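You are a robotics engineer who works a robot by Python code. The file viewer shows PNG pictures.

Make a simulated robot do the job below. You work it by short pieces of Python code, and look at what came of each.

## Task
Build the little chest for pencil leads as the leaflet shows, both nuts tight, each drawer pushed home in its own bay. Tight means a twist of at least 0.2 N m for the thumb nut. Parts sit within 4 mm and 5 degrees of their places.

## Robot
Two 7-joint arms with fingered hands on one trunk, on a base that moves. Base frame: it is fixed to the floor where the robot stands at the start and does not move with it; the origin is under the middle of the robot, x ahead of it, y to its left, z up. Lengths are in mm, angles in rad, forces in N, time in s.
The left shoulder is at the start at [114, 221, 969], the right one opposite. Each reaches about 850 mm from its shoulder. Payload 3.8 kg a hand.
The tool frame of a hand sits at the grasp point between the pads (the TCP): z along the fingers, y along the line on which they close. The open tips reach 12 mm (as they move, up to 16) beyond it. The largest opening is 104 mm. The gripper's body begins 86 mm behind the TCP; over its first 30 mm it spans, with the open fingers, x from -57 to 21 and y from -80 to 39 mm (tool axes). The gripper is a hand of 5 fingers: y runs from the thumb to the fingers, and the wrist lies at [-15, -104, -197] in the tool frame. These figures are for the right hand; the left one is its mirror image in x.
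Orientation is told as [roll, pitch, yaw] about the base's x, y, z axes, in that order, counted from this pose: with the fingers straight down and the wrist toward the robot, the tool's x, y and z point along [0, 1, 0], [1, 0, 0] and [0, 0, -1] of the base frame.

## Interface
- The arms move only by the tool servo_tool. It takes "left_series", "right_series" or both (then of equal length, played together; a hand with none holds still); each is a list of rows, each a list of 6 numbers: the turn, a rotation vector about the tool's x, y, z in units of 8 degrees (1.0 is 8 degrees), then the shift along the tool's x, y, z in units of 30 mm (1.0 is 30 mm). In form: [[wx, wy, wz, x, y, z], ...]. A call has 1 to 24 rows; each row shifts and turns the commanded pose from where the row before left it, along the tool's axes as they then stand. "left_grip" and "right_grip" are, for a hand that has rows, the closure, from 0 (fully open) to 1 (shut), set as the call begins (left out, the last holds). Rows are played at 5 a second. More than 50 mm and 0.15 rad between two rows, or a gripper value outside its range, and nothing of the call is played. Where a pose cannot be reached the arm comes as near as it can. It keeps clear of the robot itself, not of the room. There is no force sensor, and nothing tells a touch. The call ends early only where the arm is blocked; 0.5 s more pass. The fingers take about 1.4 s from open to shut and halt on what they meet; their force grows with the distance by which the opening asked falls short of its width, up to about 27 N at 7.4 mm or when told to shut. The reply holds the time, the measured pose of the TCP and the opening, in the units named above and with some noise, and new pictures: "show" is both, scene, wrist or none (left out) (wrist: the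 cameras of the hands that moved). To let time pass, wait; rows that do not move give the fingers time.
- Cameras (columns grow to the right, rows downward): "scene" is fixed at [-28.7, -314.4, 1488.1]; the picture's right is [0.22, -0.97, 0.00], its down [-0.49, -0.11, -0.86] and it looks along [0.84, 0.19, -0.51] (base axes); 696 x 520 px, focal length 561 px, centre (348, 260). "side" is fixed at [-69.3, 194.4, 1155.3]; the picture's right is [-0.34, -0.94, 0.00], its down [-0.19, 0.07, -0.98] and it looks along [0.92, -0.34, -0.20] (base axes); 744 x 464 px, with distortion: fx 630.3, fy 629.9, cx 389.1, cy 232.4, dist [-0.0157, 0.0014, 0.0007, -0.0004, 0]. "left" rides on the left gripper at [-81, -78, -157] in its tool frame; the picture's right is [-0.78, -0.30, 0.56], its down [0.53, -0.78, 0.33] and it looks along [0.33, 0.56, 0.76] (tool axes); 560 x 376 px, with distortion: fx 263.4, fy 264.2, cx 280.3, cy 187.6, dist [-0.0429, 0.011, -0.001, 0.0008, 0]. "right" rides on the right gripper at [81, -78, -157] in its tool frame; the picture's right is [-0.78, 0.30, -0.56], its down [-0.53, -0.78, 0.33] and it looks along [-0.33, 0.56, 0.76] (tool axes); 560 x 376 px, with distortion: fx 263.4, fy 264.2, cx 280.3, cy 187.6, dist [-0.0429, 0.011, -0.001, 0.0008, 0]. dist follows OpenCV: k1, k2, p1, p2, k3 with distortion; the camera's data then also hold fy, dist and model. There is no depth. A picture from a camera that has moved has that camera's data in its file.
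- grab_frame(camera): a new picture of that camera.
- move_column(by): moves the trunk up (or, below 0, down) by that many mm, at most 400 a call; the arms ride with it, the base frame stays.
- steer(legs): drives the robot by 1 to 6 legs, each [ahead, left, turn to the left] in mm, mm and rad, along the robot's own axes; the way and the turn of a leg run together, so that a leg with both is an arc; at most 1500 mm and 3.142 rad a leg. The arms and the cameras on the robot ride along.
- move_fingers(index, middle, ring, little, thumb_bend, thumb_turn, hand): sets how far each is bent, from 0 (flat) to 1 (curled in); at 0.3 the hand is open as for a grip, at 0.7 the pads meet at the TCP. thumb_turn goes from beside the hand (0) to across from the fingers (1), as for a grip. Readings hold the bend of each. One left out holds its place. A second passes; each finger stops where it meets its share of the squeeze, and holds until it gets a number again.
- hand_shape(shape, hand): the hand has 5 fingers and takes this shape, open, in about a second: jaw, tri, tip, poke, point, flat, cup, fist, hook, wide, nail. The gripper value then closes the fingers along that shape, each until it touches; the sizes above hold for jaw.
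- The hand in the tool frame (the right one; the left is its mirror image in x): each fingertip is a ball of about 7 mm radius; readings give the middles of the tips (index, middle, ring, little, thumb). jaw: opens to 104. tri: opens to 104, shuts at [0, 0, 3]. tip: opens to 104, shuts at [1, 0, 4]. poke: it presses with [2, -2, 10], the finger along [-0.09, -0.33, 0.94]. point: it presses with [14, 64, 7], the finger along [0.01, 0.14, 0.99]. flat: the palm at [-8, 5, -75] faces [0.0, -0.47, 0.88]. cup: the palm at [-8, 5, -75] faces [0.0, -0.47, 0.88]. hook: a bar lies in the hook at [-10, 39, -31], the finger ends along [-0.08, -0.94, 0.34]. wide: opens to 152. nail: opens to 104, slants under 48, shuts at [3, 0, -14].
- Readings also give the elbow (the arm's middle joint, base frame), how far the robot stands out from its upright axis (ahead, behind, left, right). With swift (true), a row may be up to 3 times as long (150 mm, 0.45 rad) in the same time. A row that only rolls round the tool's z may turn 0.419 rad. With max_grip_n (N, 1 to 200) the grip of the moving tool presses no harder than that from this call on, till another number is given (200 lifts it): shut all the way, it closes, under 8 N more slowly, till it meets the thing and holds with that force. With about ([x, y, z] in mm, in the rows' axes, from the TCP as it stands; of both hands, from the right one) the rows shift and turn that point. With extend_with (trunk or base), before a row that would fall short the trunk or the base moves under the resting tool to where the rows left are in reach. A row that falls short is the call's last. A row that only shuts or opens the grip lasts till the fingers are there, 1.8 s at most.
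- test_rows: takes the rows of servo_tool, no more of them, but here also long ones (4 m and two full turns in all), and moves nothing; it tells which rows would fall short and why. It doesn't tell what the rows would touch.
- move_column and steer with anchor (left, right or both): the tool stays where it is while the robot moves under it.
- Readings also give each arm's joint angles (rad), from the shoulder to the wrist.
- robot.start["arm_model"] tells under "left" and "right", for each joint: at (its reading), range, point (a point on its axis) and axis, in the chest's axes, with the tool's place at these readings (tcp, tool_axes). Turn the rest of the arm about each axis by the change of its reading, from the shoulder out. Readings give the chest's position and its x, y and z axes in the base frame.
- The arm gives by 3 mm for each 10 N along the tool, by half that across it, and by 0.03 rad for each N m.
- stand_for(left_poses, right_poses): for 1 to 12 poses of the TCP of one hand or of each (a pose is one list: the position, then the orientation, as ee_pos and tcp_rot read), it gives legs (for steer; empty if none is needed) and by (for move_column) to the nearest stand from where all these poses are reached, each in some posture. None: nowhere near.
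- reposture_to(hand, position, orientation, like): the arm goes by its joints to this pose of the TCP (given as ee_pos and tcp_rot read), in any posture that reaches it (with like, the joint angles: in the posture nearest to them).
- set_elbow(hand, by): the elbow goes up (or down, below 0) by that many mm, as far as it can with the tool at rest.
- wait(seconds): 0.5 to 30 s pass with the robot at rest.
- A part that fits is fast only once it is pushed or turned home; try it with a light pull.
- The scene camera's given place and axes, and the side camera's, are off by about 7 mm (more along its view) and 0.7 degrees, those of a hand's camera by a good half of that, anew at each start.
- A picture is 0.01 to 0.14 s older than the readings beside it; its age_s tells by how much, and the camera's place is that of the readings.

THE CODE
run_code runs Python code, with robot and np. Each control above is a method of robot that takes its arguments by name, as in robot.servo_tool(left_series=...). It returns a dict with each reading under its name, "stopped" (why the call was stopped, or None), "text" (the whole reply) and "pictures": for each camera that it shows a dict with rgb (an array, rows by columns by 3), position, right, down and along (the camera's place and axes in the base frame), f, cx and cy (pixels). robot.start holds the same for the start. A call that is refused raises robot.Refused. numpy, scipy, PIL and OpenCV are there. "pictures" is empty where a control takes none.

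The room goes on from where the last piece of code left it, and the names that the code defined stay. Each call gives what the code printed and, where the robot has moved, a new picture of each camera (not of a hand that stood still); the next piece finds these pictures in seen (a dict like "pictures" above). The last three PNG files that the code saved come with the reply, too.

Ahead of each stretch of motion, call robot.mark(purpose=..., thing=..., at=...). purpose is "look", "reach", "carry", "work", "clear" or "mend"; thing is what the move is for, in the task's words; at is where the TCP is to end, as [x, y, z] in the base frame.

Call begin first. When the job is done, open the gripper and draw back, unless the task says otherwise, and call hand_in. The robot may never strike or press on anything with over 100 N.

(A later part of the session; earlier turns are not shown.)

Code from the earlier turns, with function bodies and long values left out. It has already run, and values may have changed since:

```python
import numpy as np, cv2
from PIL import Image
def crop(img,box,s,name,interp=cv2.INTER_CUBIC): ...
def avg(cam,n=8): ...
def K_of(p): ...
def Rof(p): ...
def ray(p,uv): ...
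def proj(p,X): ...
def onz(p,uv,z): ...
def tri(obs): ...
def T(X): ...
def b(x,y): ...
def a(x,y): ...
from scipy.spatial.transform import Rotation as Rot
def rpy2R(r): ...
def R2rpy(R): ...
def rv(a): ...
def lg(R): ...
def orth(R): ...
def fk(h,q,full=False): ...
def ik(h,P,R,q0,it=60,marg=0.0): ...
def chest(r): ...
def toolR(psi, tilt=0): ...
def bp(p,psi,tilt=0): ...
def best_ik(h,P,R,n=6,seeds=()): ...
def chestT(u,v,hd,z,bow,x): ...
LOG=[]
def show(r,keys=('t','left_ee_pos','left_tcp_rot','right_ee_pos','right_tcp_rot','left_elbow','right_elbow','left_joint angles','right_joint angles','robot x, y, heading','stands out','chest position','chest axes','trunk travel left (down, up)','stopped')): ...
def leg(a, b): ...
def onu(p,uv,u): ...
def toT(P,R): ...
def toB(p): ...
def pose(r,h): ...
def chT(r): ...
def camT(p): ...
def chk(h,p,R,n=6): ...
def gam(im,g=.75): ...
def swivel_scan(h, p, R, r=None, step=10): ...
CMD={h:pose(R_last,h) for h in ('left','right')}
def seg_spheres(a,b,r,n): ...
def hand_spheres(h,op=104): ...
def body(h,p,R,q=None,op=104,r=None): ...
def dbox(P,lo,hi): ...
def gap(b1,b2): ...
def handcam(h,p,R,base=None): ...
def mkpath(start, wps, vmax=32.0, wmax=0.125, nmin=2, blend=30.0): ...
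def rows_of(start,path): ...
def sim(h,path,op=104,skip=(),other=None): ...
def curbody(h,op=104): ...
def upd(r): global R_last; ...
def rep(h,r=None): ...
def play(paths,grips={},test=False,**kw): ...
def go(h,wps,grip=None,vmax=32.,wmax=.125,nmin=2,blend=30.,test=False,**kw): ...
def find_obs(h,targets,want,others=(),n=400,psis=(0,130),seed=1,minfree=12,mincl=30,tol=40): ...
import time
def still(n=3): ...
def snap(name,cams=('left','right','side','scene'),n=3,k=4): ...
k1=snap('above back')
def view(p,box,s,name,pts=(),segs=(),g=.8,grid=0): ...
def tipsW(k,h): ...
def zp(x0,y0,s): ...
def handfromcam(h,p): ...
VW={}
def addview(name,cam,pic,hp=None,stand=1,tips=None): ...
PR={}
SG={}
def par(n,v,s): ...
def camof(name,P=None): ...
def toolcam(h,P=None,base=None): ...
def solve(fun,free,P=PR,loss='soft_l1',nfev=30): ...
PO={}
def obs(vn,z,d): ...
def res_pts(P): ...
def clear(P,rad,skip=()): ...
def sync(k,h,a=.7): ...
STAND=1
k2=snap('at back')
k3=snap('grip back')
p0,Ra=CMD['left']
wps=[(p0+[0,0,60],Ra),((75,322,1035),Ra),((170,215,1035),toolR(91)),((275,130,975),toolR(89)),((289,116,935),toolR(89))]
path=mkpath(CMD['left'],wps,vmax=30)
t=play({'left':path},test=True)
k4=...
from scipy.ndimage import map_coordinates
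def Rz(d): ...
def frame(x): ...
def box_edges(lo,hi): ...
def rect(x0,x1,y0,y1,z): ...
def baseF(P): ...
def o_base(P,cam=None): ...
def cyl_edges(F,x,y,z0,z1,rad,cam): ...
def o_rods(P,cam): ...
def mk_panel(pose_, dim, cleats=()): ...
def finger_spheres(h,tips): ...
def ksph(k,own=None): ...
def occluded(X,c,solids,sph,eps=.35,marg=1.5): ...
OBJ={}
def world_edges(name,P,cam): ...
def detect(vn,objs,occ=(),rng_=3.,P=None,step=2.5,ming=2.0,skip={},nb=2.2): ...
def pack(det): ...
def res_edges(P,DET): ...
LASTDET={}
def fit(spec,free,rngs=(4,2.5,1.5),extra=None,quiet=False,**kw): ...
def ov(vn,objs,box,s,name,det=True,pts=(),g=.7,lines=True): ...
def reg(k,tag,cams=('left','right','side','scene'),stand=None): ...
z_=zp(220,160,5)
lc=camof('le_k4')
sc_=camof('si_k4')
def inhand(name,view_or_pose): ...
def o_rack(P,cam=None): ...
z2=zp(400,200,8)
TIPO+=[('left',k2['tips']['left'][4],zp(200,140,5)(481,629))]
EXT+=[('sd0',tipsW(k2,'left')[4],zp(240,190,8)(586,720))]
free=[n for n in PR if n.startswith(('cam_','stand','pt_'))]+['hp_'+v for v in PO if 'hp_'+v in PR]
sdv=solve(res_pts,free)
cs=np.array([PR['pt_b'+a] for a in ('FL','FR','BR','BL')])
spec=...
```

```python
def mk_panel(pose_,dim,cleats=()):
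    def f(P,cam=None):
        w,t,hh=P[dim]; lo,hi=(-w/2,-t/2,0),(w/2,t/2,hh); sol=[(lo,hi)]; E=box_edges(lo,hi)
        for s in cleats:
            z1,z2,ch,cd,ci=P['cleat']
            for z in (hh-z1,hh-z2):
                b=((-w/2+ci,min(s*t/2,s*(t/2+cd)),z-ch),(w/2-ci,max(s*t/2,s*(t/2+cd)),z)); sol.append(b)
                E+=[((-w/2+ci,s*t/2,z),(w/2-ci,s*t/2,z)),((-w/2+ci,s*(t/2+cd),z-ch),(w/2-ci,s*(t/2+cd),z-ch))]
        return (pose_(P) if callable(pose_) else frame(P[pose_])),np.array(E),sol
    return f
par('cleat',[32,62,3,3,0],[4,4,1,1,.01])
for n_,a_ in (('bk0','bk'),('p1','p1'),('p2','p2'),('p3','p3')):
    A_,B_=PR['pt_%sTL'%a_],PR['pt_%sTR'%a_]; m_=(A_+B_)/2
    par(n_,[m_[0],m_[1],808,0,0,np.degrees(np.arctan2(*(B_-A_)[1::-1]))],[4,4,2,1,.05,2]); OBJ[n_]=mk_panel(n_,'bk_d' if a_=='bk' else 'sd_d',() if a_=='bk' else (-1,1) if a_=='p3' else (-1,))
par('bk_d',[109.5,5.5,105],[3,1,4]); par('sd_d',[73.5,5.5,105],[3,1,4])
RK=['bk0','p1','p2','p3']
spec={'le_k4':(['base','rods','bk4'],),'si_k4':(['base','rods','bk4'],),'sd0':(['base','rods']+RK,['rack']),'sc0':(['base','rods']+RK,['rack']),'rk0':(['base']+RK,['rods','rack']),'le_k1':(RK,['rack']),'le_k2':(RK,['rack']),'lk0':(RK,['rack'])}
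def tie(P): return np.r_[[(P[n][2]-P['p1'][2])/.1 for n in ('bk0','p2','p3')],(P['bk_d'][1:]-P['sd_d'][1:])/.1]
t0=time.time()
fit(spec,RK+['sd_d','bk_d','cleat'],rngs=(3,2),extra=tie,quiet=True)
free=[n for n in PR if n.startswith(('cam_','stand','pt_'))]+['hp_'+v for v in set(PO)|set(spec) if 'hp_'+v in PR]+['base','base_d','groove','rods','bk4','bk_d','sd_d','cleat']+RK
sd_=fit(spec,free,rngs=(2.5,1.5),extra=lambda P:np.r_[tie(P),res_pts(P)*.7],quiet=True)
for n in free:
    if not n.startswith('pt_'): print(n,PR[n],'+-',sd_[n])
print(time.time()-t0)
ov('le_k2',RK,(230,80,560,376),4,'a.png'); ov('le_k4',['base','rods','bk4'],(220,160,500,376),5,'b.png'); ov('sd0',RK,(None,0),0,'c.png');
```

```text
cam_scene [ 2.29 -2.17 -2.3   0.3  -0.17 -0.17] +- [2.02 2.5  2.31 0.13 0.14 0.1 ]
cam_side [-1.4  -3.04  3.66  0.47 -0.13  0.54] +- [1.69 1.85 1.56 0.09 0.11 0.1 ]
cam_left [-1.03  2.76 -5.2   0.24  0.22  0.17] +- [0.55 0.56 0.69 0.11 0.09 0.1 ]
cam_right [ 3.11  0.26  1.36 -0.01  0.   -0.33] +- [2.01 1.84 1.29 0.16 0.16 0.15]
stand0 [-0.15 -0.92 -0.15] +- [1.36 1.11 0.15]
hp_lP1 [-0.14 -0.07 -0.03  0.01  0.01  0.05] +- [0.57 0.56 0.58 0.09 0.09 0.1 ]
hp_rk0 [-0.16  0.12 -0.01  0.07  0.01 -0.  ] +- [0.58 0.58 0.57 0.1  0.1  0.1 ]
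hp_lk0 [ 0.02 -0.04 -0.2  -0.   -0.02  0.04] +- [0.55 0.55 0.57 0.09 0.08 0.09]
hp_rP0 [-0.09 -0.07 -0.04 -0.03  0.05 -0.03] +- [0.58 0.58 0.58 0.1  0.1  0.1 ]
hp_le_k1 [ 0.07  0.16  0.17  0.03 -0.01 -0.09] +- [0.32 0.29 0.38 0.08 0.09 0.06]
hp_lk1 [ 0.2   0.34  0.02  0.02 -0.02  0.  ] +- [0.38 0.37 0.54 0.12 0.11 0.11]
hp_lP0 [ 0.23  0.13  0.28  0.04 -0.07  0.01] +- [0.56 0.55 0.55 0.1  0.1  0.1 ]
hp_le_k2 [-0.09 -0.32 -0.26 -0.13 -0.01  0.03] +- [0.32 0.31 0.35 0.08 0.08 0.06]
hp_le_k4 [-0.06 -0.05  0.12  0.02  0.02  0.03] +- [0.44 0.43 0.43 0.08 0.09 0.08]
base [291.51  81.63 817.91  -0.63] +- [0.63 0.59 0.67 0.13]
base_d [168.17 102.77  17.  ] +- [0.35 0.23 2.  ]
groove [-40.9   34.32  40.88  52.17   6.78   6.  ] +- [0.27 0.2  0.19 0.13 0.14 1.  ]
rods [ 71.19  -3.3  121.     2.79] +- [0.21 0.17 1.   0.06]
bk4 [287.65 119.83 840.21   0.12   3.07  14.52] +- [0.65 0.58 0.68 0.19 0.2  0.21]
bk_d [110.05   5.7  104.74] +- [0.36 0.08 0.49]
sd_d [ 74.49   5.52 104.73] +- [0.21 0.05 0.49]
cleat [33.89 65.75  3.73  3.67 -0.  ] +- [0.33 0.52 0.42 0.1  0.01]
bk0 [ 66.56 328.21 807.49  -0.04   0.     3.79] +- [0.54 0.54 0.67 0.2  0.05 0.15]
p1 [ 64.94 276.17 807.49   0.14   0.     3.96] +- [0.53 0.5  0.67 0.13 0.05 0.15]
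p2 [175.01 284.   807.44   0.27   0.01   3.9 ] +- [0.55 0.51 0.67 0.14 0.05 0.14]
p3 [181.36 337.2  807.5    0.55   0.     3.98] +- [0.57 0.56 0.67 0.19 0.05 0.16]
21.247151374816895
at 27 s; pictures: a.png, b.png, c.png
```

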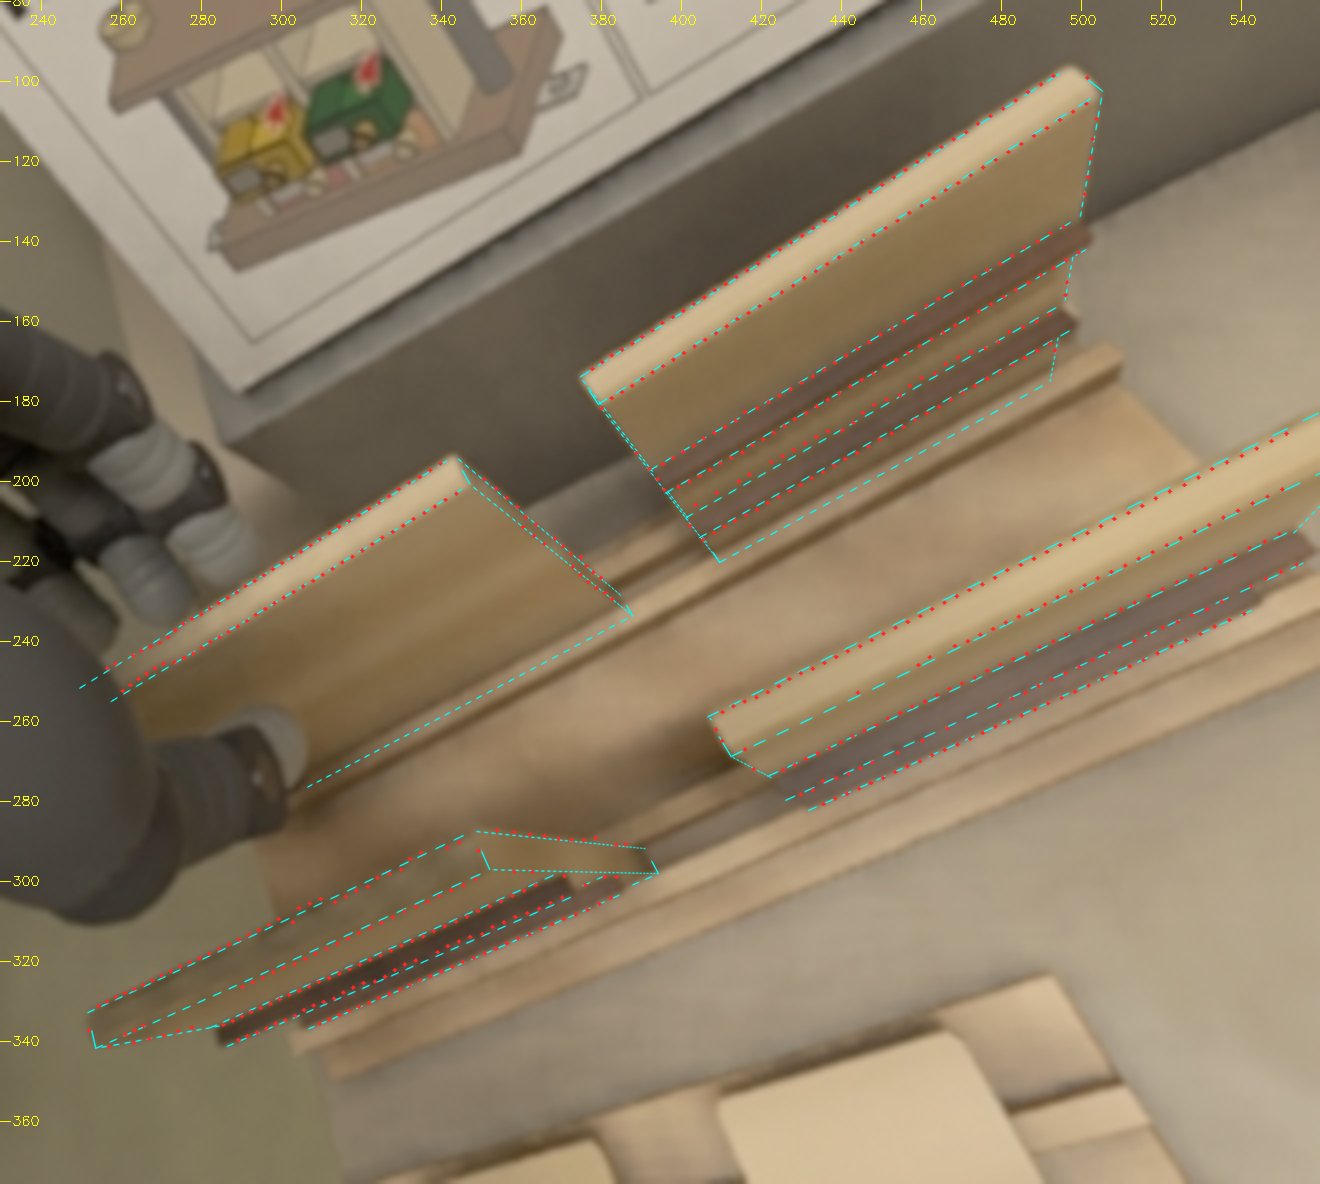

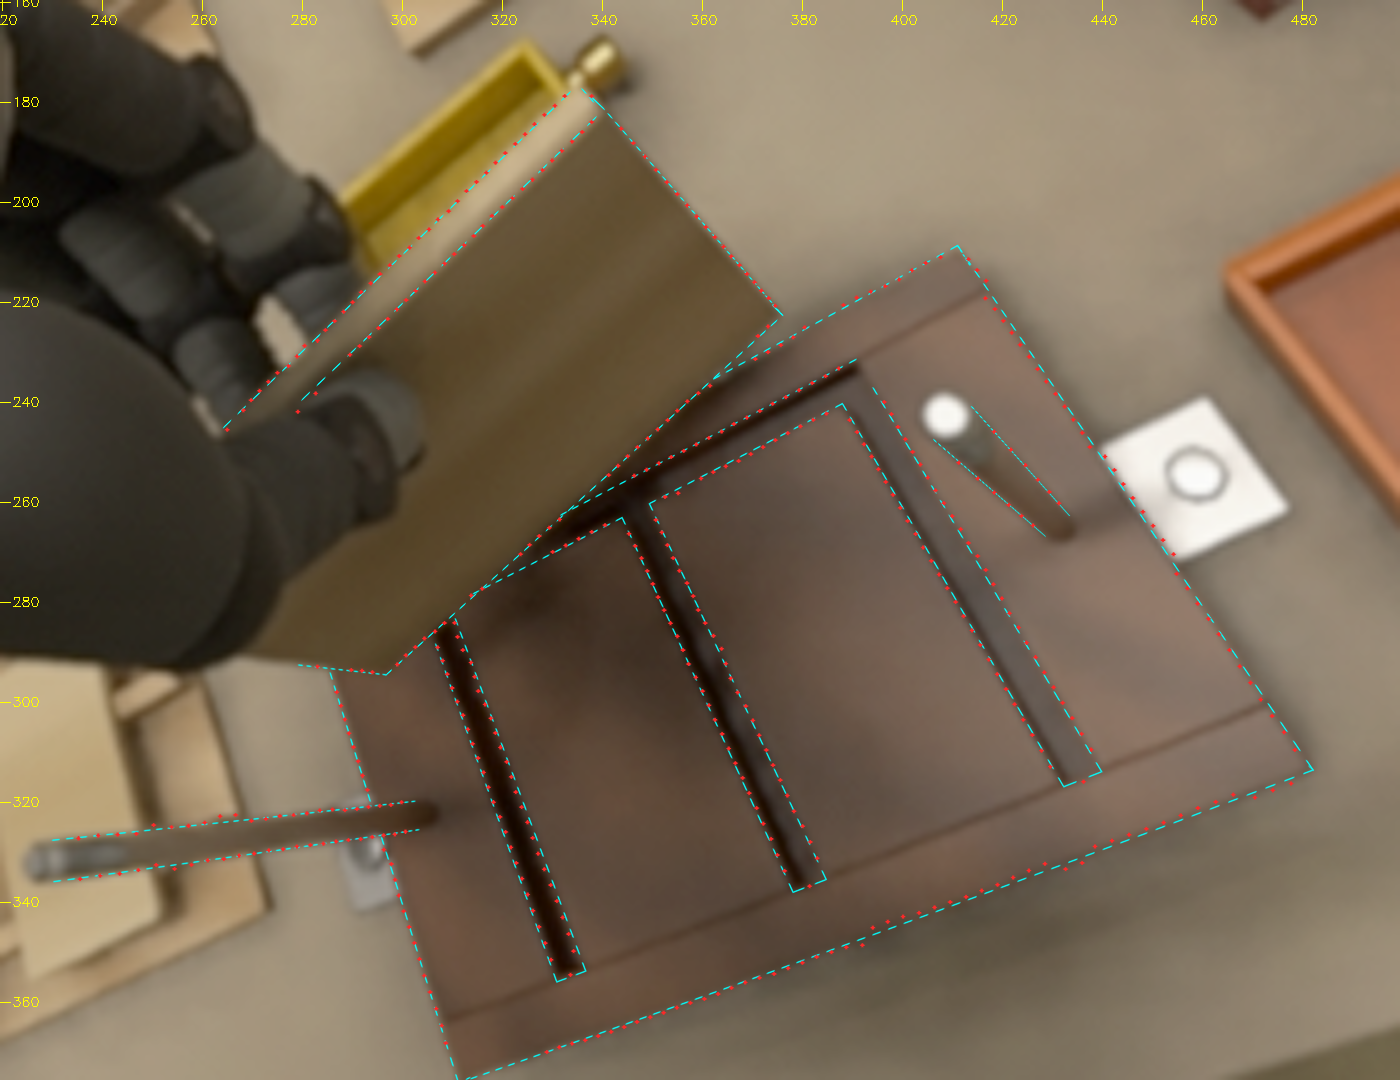

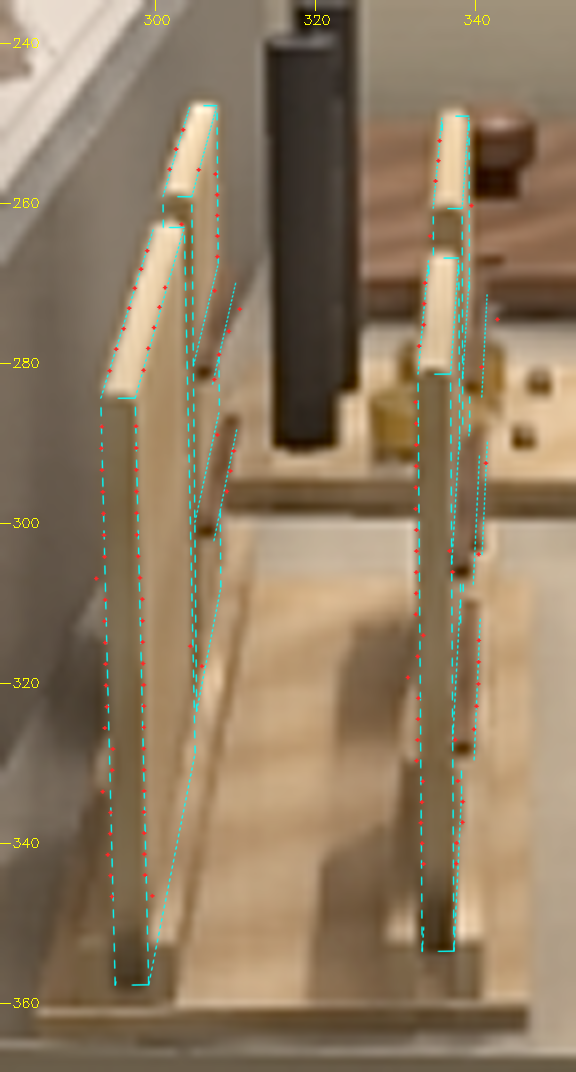

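```python
for n in free:
    if n.startswith('cam_') : SG[n]=(PR[n].copy(),np.maximum(sd_[n],[.5,.5,.5,.08,.08,.08]))
def inbase(x): F=baseF(PR); return F[0]+F[1]@np.array(x,float)
def relbase(F):
    B=baseF(PR); R=B[1].T@F[1]; e=Rot.from_matrix(R).as_euler('ZYX',degrees=True); return B[1].T@(F[0]-B[0]),e[::-1]
def target(x,yaw=0,tx=0,ty=0): B=baseF(PR); return inbase(x),B[1]@Rz(yaw)@rv(np.radians([tx,ty,0]))
def moved(h,Fnow,Fto,frm=None):
    p,R=frm or CMD[h]; D=Fto[1]@Fnow[1].T; return Fto[0]+D@(p-Fnow[0]),D@R
sync(k4,'left',1.0)
Fn=frame(PR['bk4']); print(relbase(Fn))
w1=moved('left',Fn,target((0,37.6,13))); w2=moved('left',Fn,target((0,37.6,3)))
print(w2[0],R2rpy(w2[1]))
r=go('left',[w1,w2],vmax=14,wmax=.07,blend=6)
k5=snap('back low'); reg(k5,'k5')
def carry_est(name_old,kold,name_new,knew,h,dim,cleats=(),sig=[2,2,1,2,2,3]):
    F=OBJ[name_old](PR,None)[0]; p0,R0_=kold['pose'][h]; p1,R1=knew['pose'][h]; D=R1@R0_.T
    p=p1+D@(F[0]-p0); R=D@F[1]; yaw=np.degrees(np.arctan2(R[1,0],R[0,0])); t=np.degrees(lg(Rz(yaw).T@R)); yaw+=t[2]; t=np.degrees(lg(Rz(yaw).T@R))
    par(name_new,np.r_[p,t[:2],yaw],sig); OBJ[name_new]=mk_panel(name_new,dim,cleats); print('predicted',relbase(frame(PR[name_new])))
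carry_est('bk4',k4,'bk5',k5,'left','bk_d')
fit({'le_k5':(['base','rods','bk5'],),'si_k5':(['bk5'],['base','rods'])},['bk5','hp_le_k5'],rngs=(3,2,1.5))
print(relbase(frame(PR['bk5'])),k5['tips']['left'])
ov('le_k5',['base','rods','bk5'],(250,170,480,350),6,'a.png'); ov('si_k5',['base','rods','bk5'],(405,200,485,320),9,'b.png'); ov('le_k5',[],(250,170,480,350),6,'c.png',det=False);
```

```text
(array([-4.27, 38.16, 22.31]), array([ 0.12,  3.07, 15.15]))
[289.04 117.04 916.98] [-0.06 -0.01  1.29]
left t 28.7 pos [288.43 115.74 917.5 ] err [-0.61 -1.3   0.52] rot err deg [-0.04  0.32  0.25] w 0.9 q [1.414, -0.072, -1.574, 1.395, 0.71, -1.306, 1.349] elbow [ -91.08  -25.09 1132.6 ] chest [  66.91 -352.28 1204.4 ]  
predicted (array([-0.75, 37.98,  3.77]), array([-0.05,  0.32,  0.25]))
bk5 [290.86 118.39 822.82   0.17   0.2   -0.29] +- [0.33 0.2  0.42 0.16 0.25 0.17]
hp_le_k5 [-0.44 -1.1   0.36 -0.02 -0.04 -0.04] +- [0.09 0.09 0.22 0.07 0.06 0.06]
   le_k5 426 0.45   si_k5 55 0.34
(array([-1.05, 36.76,  4.91]), array([0.17, 0.2 , 0.34])) [[ -7.1  11.6   2.2]
 [ 11.4   6.4  -1.4]
 [ 26.9  18.9   0.3]
 [ 44.1  20.6 -11.8]
 [ -4.8  -4.9   1.5]]
at 30 s; pictures: scene, left, side, a.png, b.png, c.png
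```

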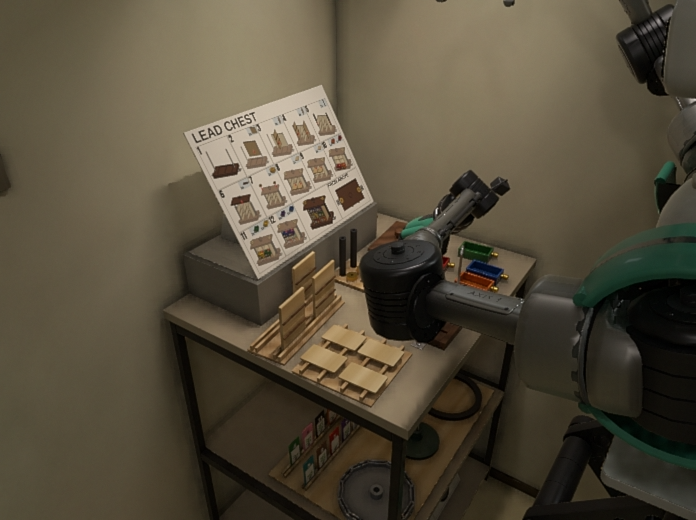

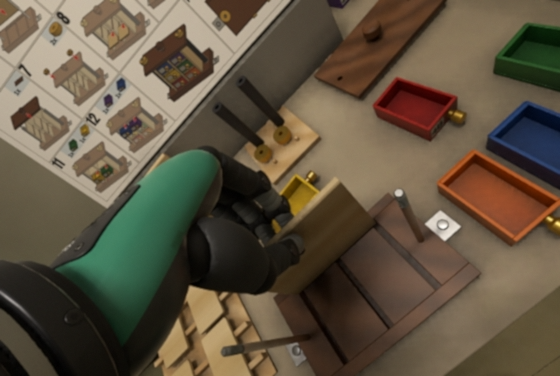

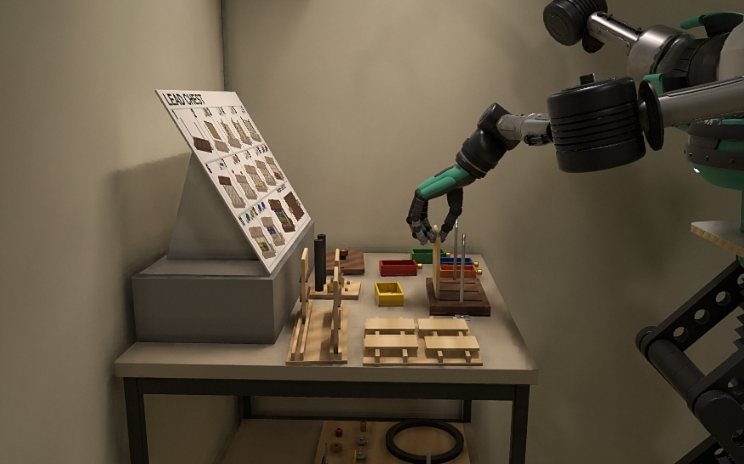

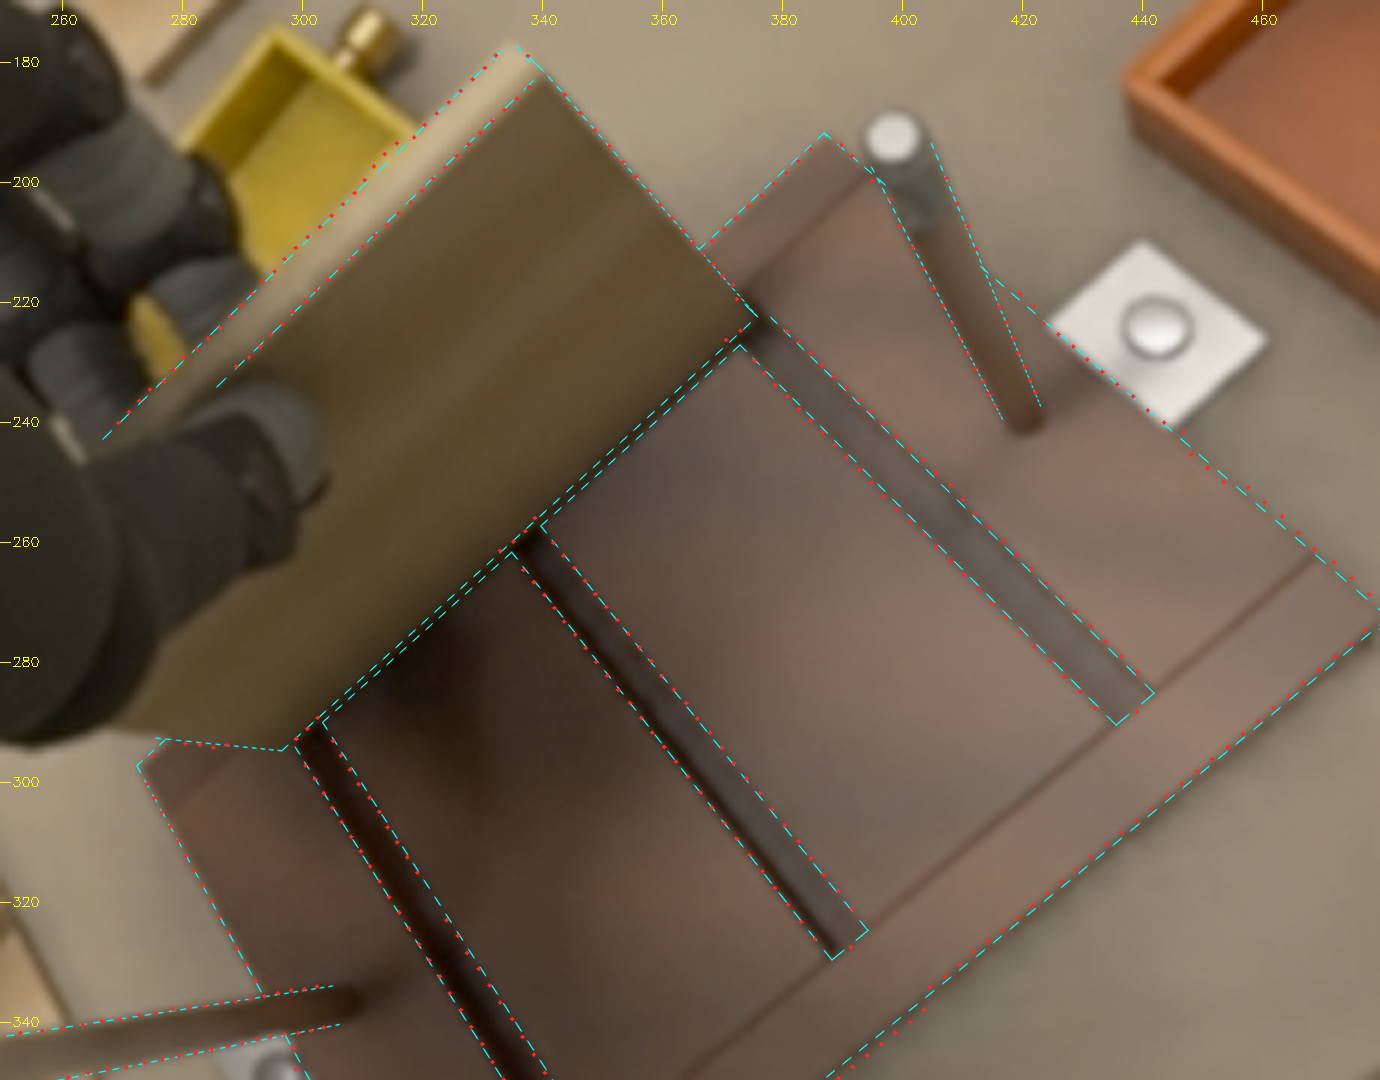

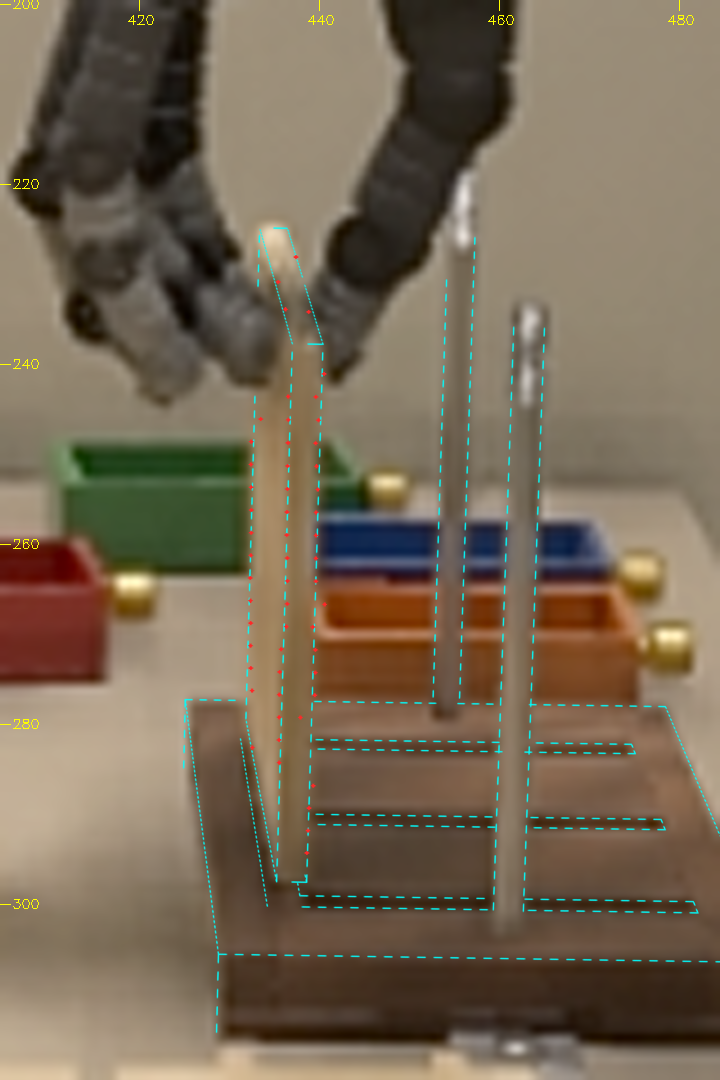

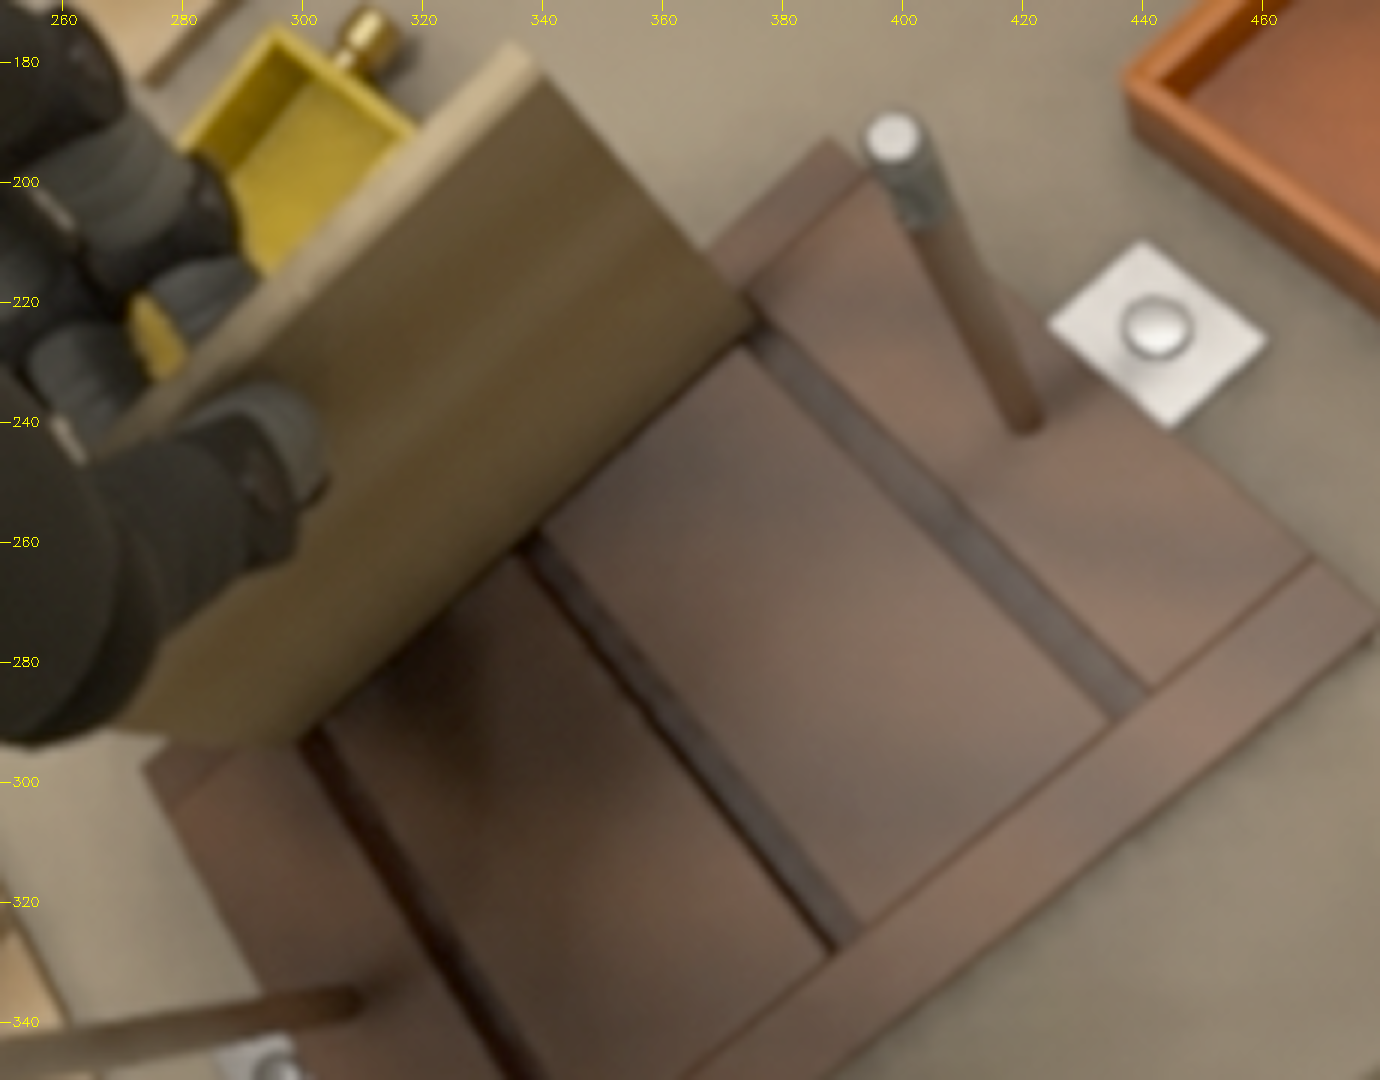

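```python
Fn=frame(PR['bk5'])
w1=moved('left',Fn,target((0,37.6,1.5))); w2=moved('left',Fn,target((0,37.6,-3)))
r=play({'left':[w1,w1]+mkpath(w1,[w2],vmax=1.8)})
k6=snap('back in'); reg(k6,'k6')
carry_est('bk5',k5,'bk6',k6,'left','bk_d')
fit({'le_k6':(['base','rods','bk6'],),'si_k6':(['bk6'],['base','rods'])},['bk6','hp_le_k6'],rngs=(3,2,1.5))
print(relbase(frame(PR['bk6'])),k6['tips']['left'],k6['pose']['left'][0]-CMD['left'][0])
ov('le_k6',['base','rods','bk6'],(250,170,480,350),6,'a.png'); ov('si_k6',[],(405,200,485,320),9,'b.png',det=False);
```

```text
left t 31.5 pos [289.17 118.9  910.3 ] err [-0.6   0.73  1.23] rot err deg [0.09 0.59 0.07] w 0.9 q [1.4, -0.075, -1.583, 1.379, 0.7, -1.286, 1.34] elbow [ -89.82  -26.75 1126.6 ] chest [  66.91 -352.28 1204.4 ]  
predicted (array([-0.83, 38.05, -2.56]), array([ 0.13,  0.27, -0.18]))
bk6 [291.76 119.23 814.62  -0.2   -0.    -0.67] +- [0.34 0.49 0.58 0.38 0.26 0.22]
hp_le_k6 [-0.27 -1.22  0.13  0.   -0.06  0.03] +- [0.08 0.08 0.2  0.06 0.06 0.06]
   le_k6 455 0.48   si_k6 52 0.59
(array([-0.16, 37.6 , -3.29]), array([-0.2 , -0.  , -0.04])) [[ -7.1  11.6   2.2]
 [ 11.4   6.4  -1.4]
 [ 26.9  18.9   0.3]
 [ 44.1  20.6 -11.8]
 [ -4.8  -4.9   1.5]] [-0.59  0.7   1.23]
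at 33 s; pictures: scene, left, side, a.png, b.png
```

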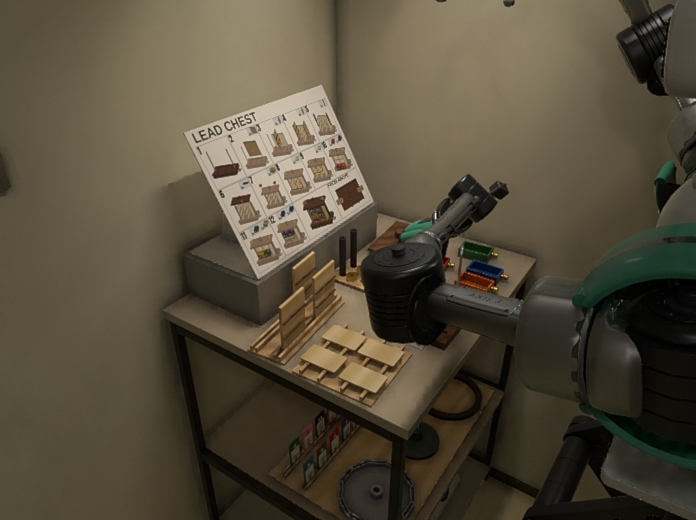

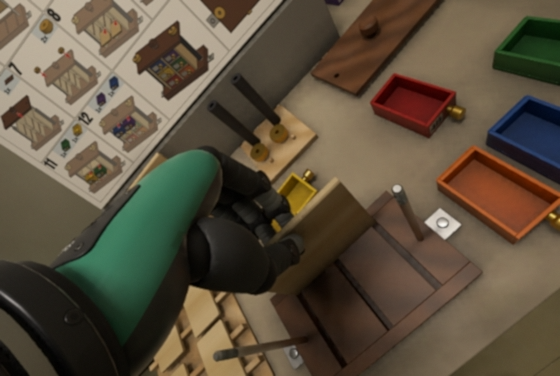

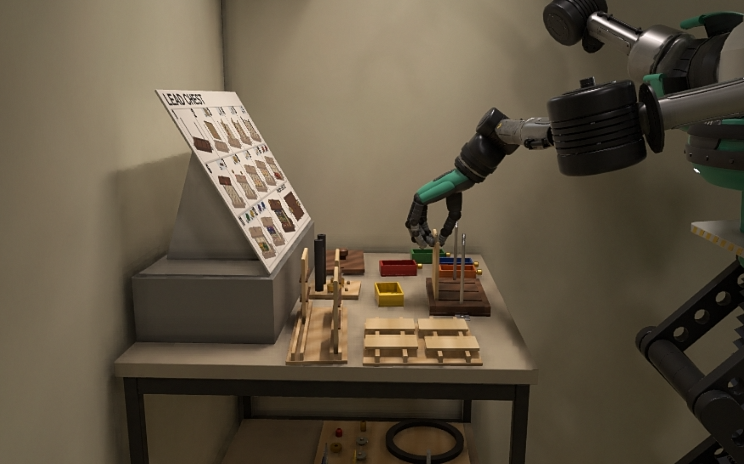

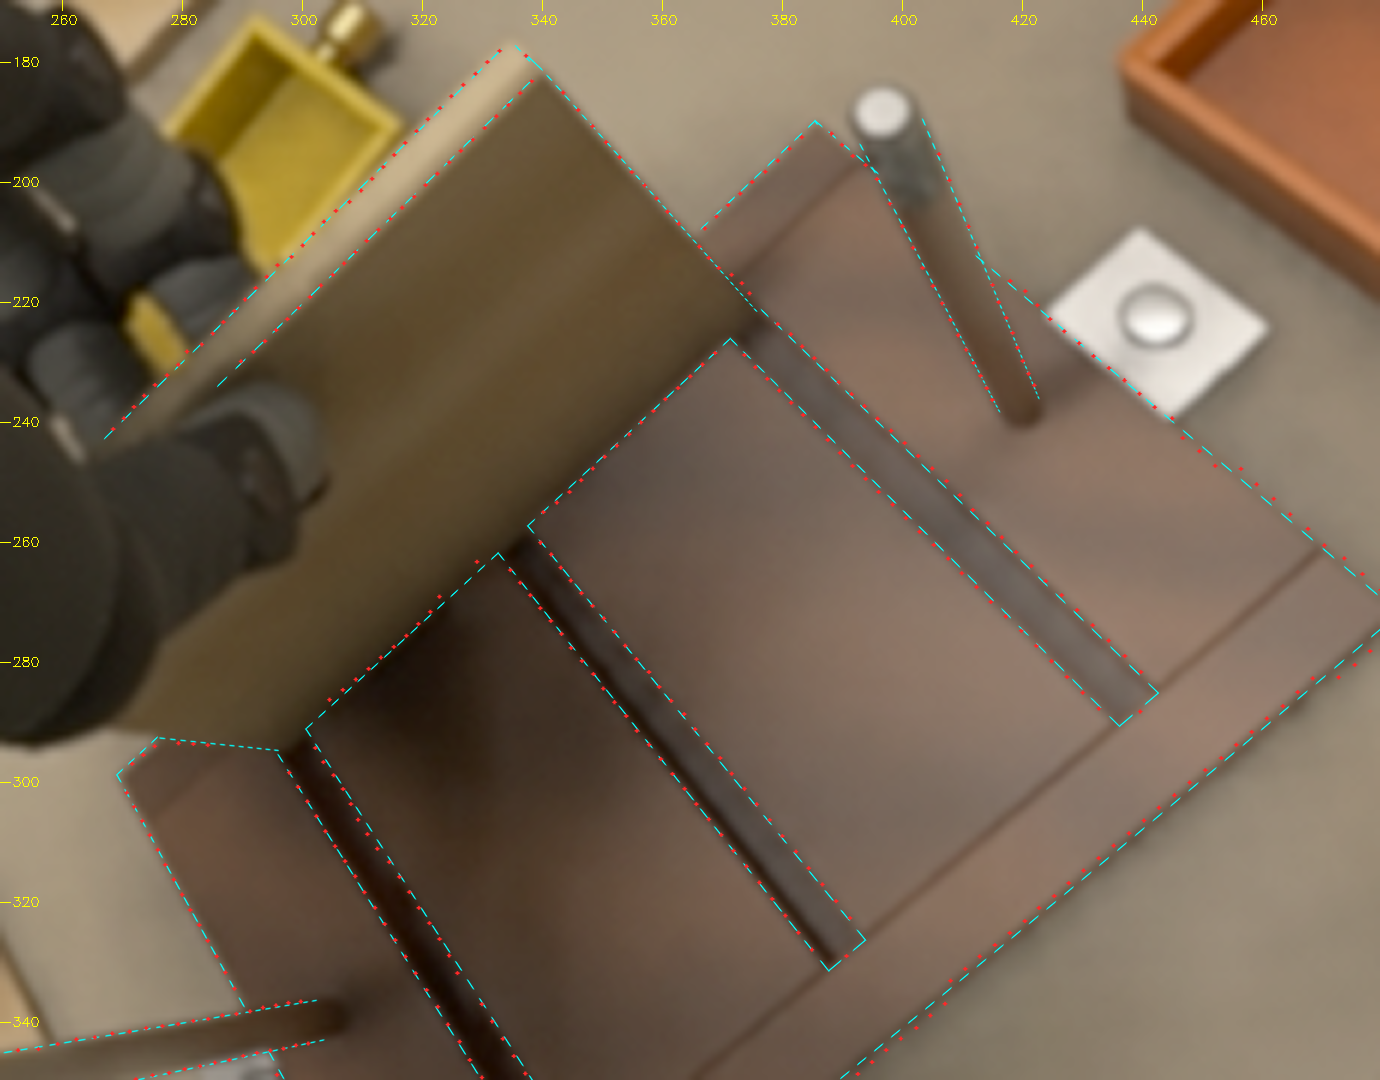

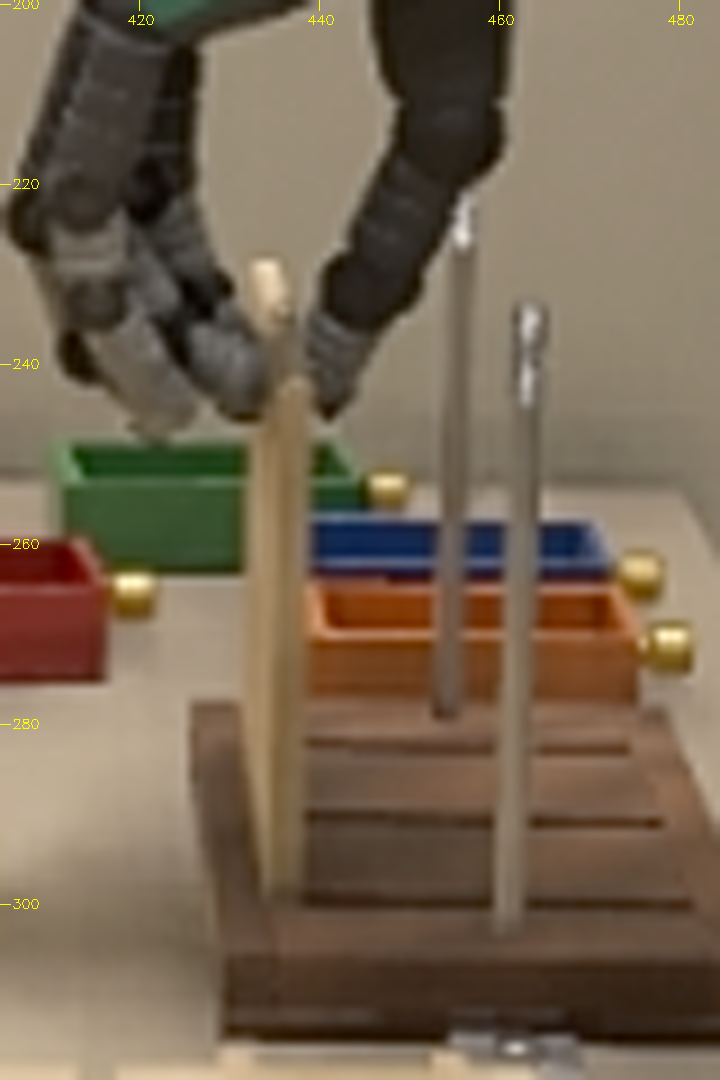

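```python
def press(h,d,step,n,lim,grip=None):
    d=np.array(d,float); d/=np.linalg.norm(d); e0=None; base=np.mean([ (toT(l[h+'_ee_pos'],np.eye(3))[0]-CMD[h][0])@d for l in LOG[-3:]])
    for i in range(n):
        p,R=CMD[h]; rows=rows_of(CMD[h],[(p+d*step,R)]); r=robot.servo_tool(**{h+'_series':rows}); upd(r); CMD[h]=(p+d*step,R)
        e=pose(r,h)[0]-CMD[h][0]; lag=base-e@d
        print('step',i+1,'pos',pose(r,h)[0],'lag %.1f'%lag,'err',e,'tips',np.array(r[h+'_fingertips'])[[0,1,4]].ravel(),r['stopped'] or '')
        if lag>lim or r['stopped']: break
    return r
robot.mark(purpose='work',thing='back panel',at=toB((289,119,906)))
r=press('left',(0,0,-1),2,5,2.2)
k7=snap('back pressed'); reg(k7,'k7')
carry_est('bk6',k6,'bk7',k7,'left','bk_d',sig=[2,2,3,2,2,3])
fit({'le_k7':(['base','rods','bk7'],),'si_k7':(['bk7'],['base','rods'])},['bk7','hp_le_k7'],rngs=(3,2,1.5))
print(relbase(frame(PR['bk7'])),k7['pose']['left'][0]-CMD['left'][0])
ov('le_k7',['base','rods','bk7'],(250,170,480,350),6,'a.png'); ov('si_k7',['bk7'],(405,200,485,320),9,'b.png',det=False);
```

```text
step 1 pos [290.38 118.82 907.8 ] lag -0.5 err [0.61 0.65 0.73] tips [-7.1 11.6  2.2 11.4  6.4 -1.4 -4.8 -4.9  1.5] 
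step 2 pos [289.15 118.68 905.1 ] lag -1.2 err [-0.62  0.51  0.03] tips [-7.1 11.6  2.2 11.4  6.4 -1.4 -4.8 -4.9  1.5] 
step 3 pos [289.96 117.38 904.2 ] lag -0.1 err [ 0.18 -0.79  1.13] tips [-7.1 11.6  2.2 11.4  6.4 -1.4 -4.8 -4.9  1.5] 
step 4 pos [289.63 115.97 902.6 ] lag 0.3 err [-0.14 -2.19  1.53] tips [-7.1 11.6  2.2 11.4  6.4 -1.4 -4.8 -4.9  1.5] 
step 5 pos [289.62 116.29 902.2 ] lag 1.9 err [-0.16 -1.88  3.13] tips [-7.1 11.6  2.2 11.4  6.4 -1.4 -5.2 -4.2  1.6] 
predicted (array([  0.49,  35.44, -11.38]), array([-0.06, -0.16, -0.04]))
bk7 [291.9  119.18 807.47  -0.07  -0.06  -0.56] +- [0.37 0.5  0.58 0.4  0.28 0.2 ]
hp_le_k7 [-0.7   0.85  0.55 -0.03 -0.08 -0.03] +- [0.07 0.08 0.19 0.06 0.06 0.06]
   le_k7 469 0.46   si_k7 48 0.43
(array([ -0.02,  37.55, -10.44]), array([-0.07, -0.06,  0.06])) [-0.23 -1.69  3.13]
at 37 s; pictures: scene, left, side, a.png, b.png
```

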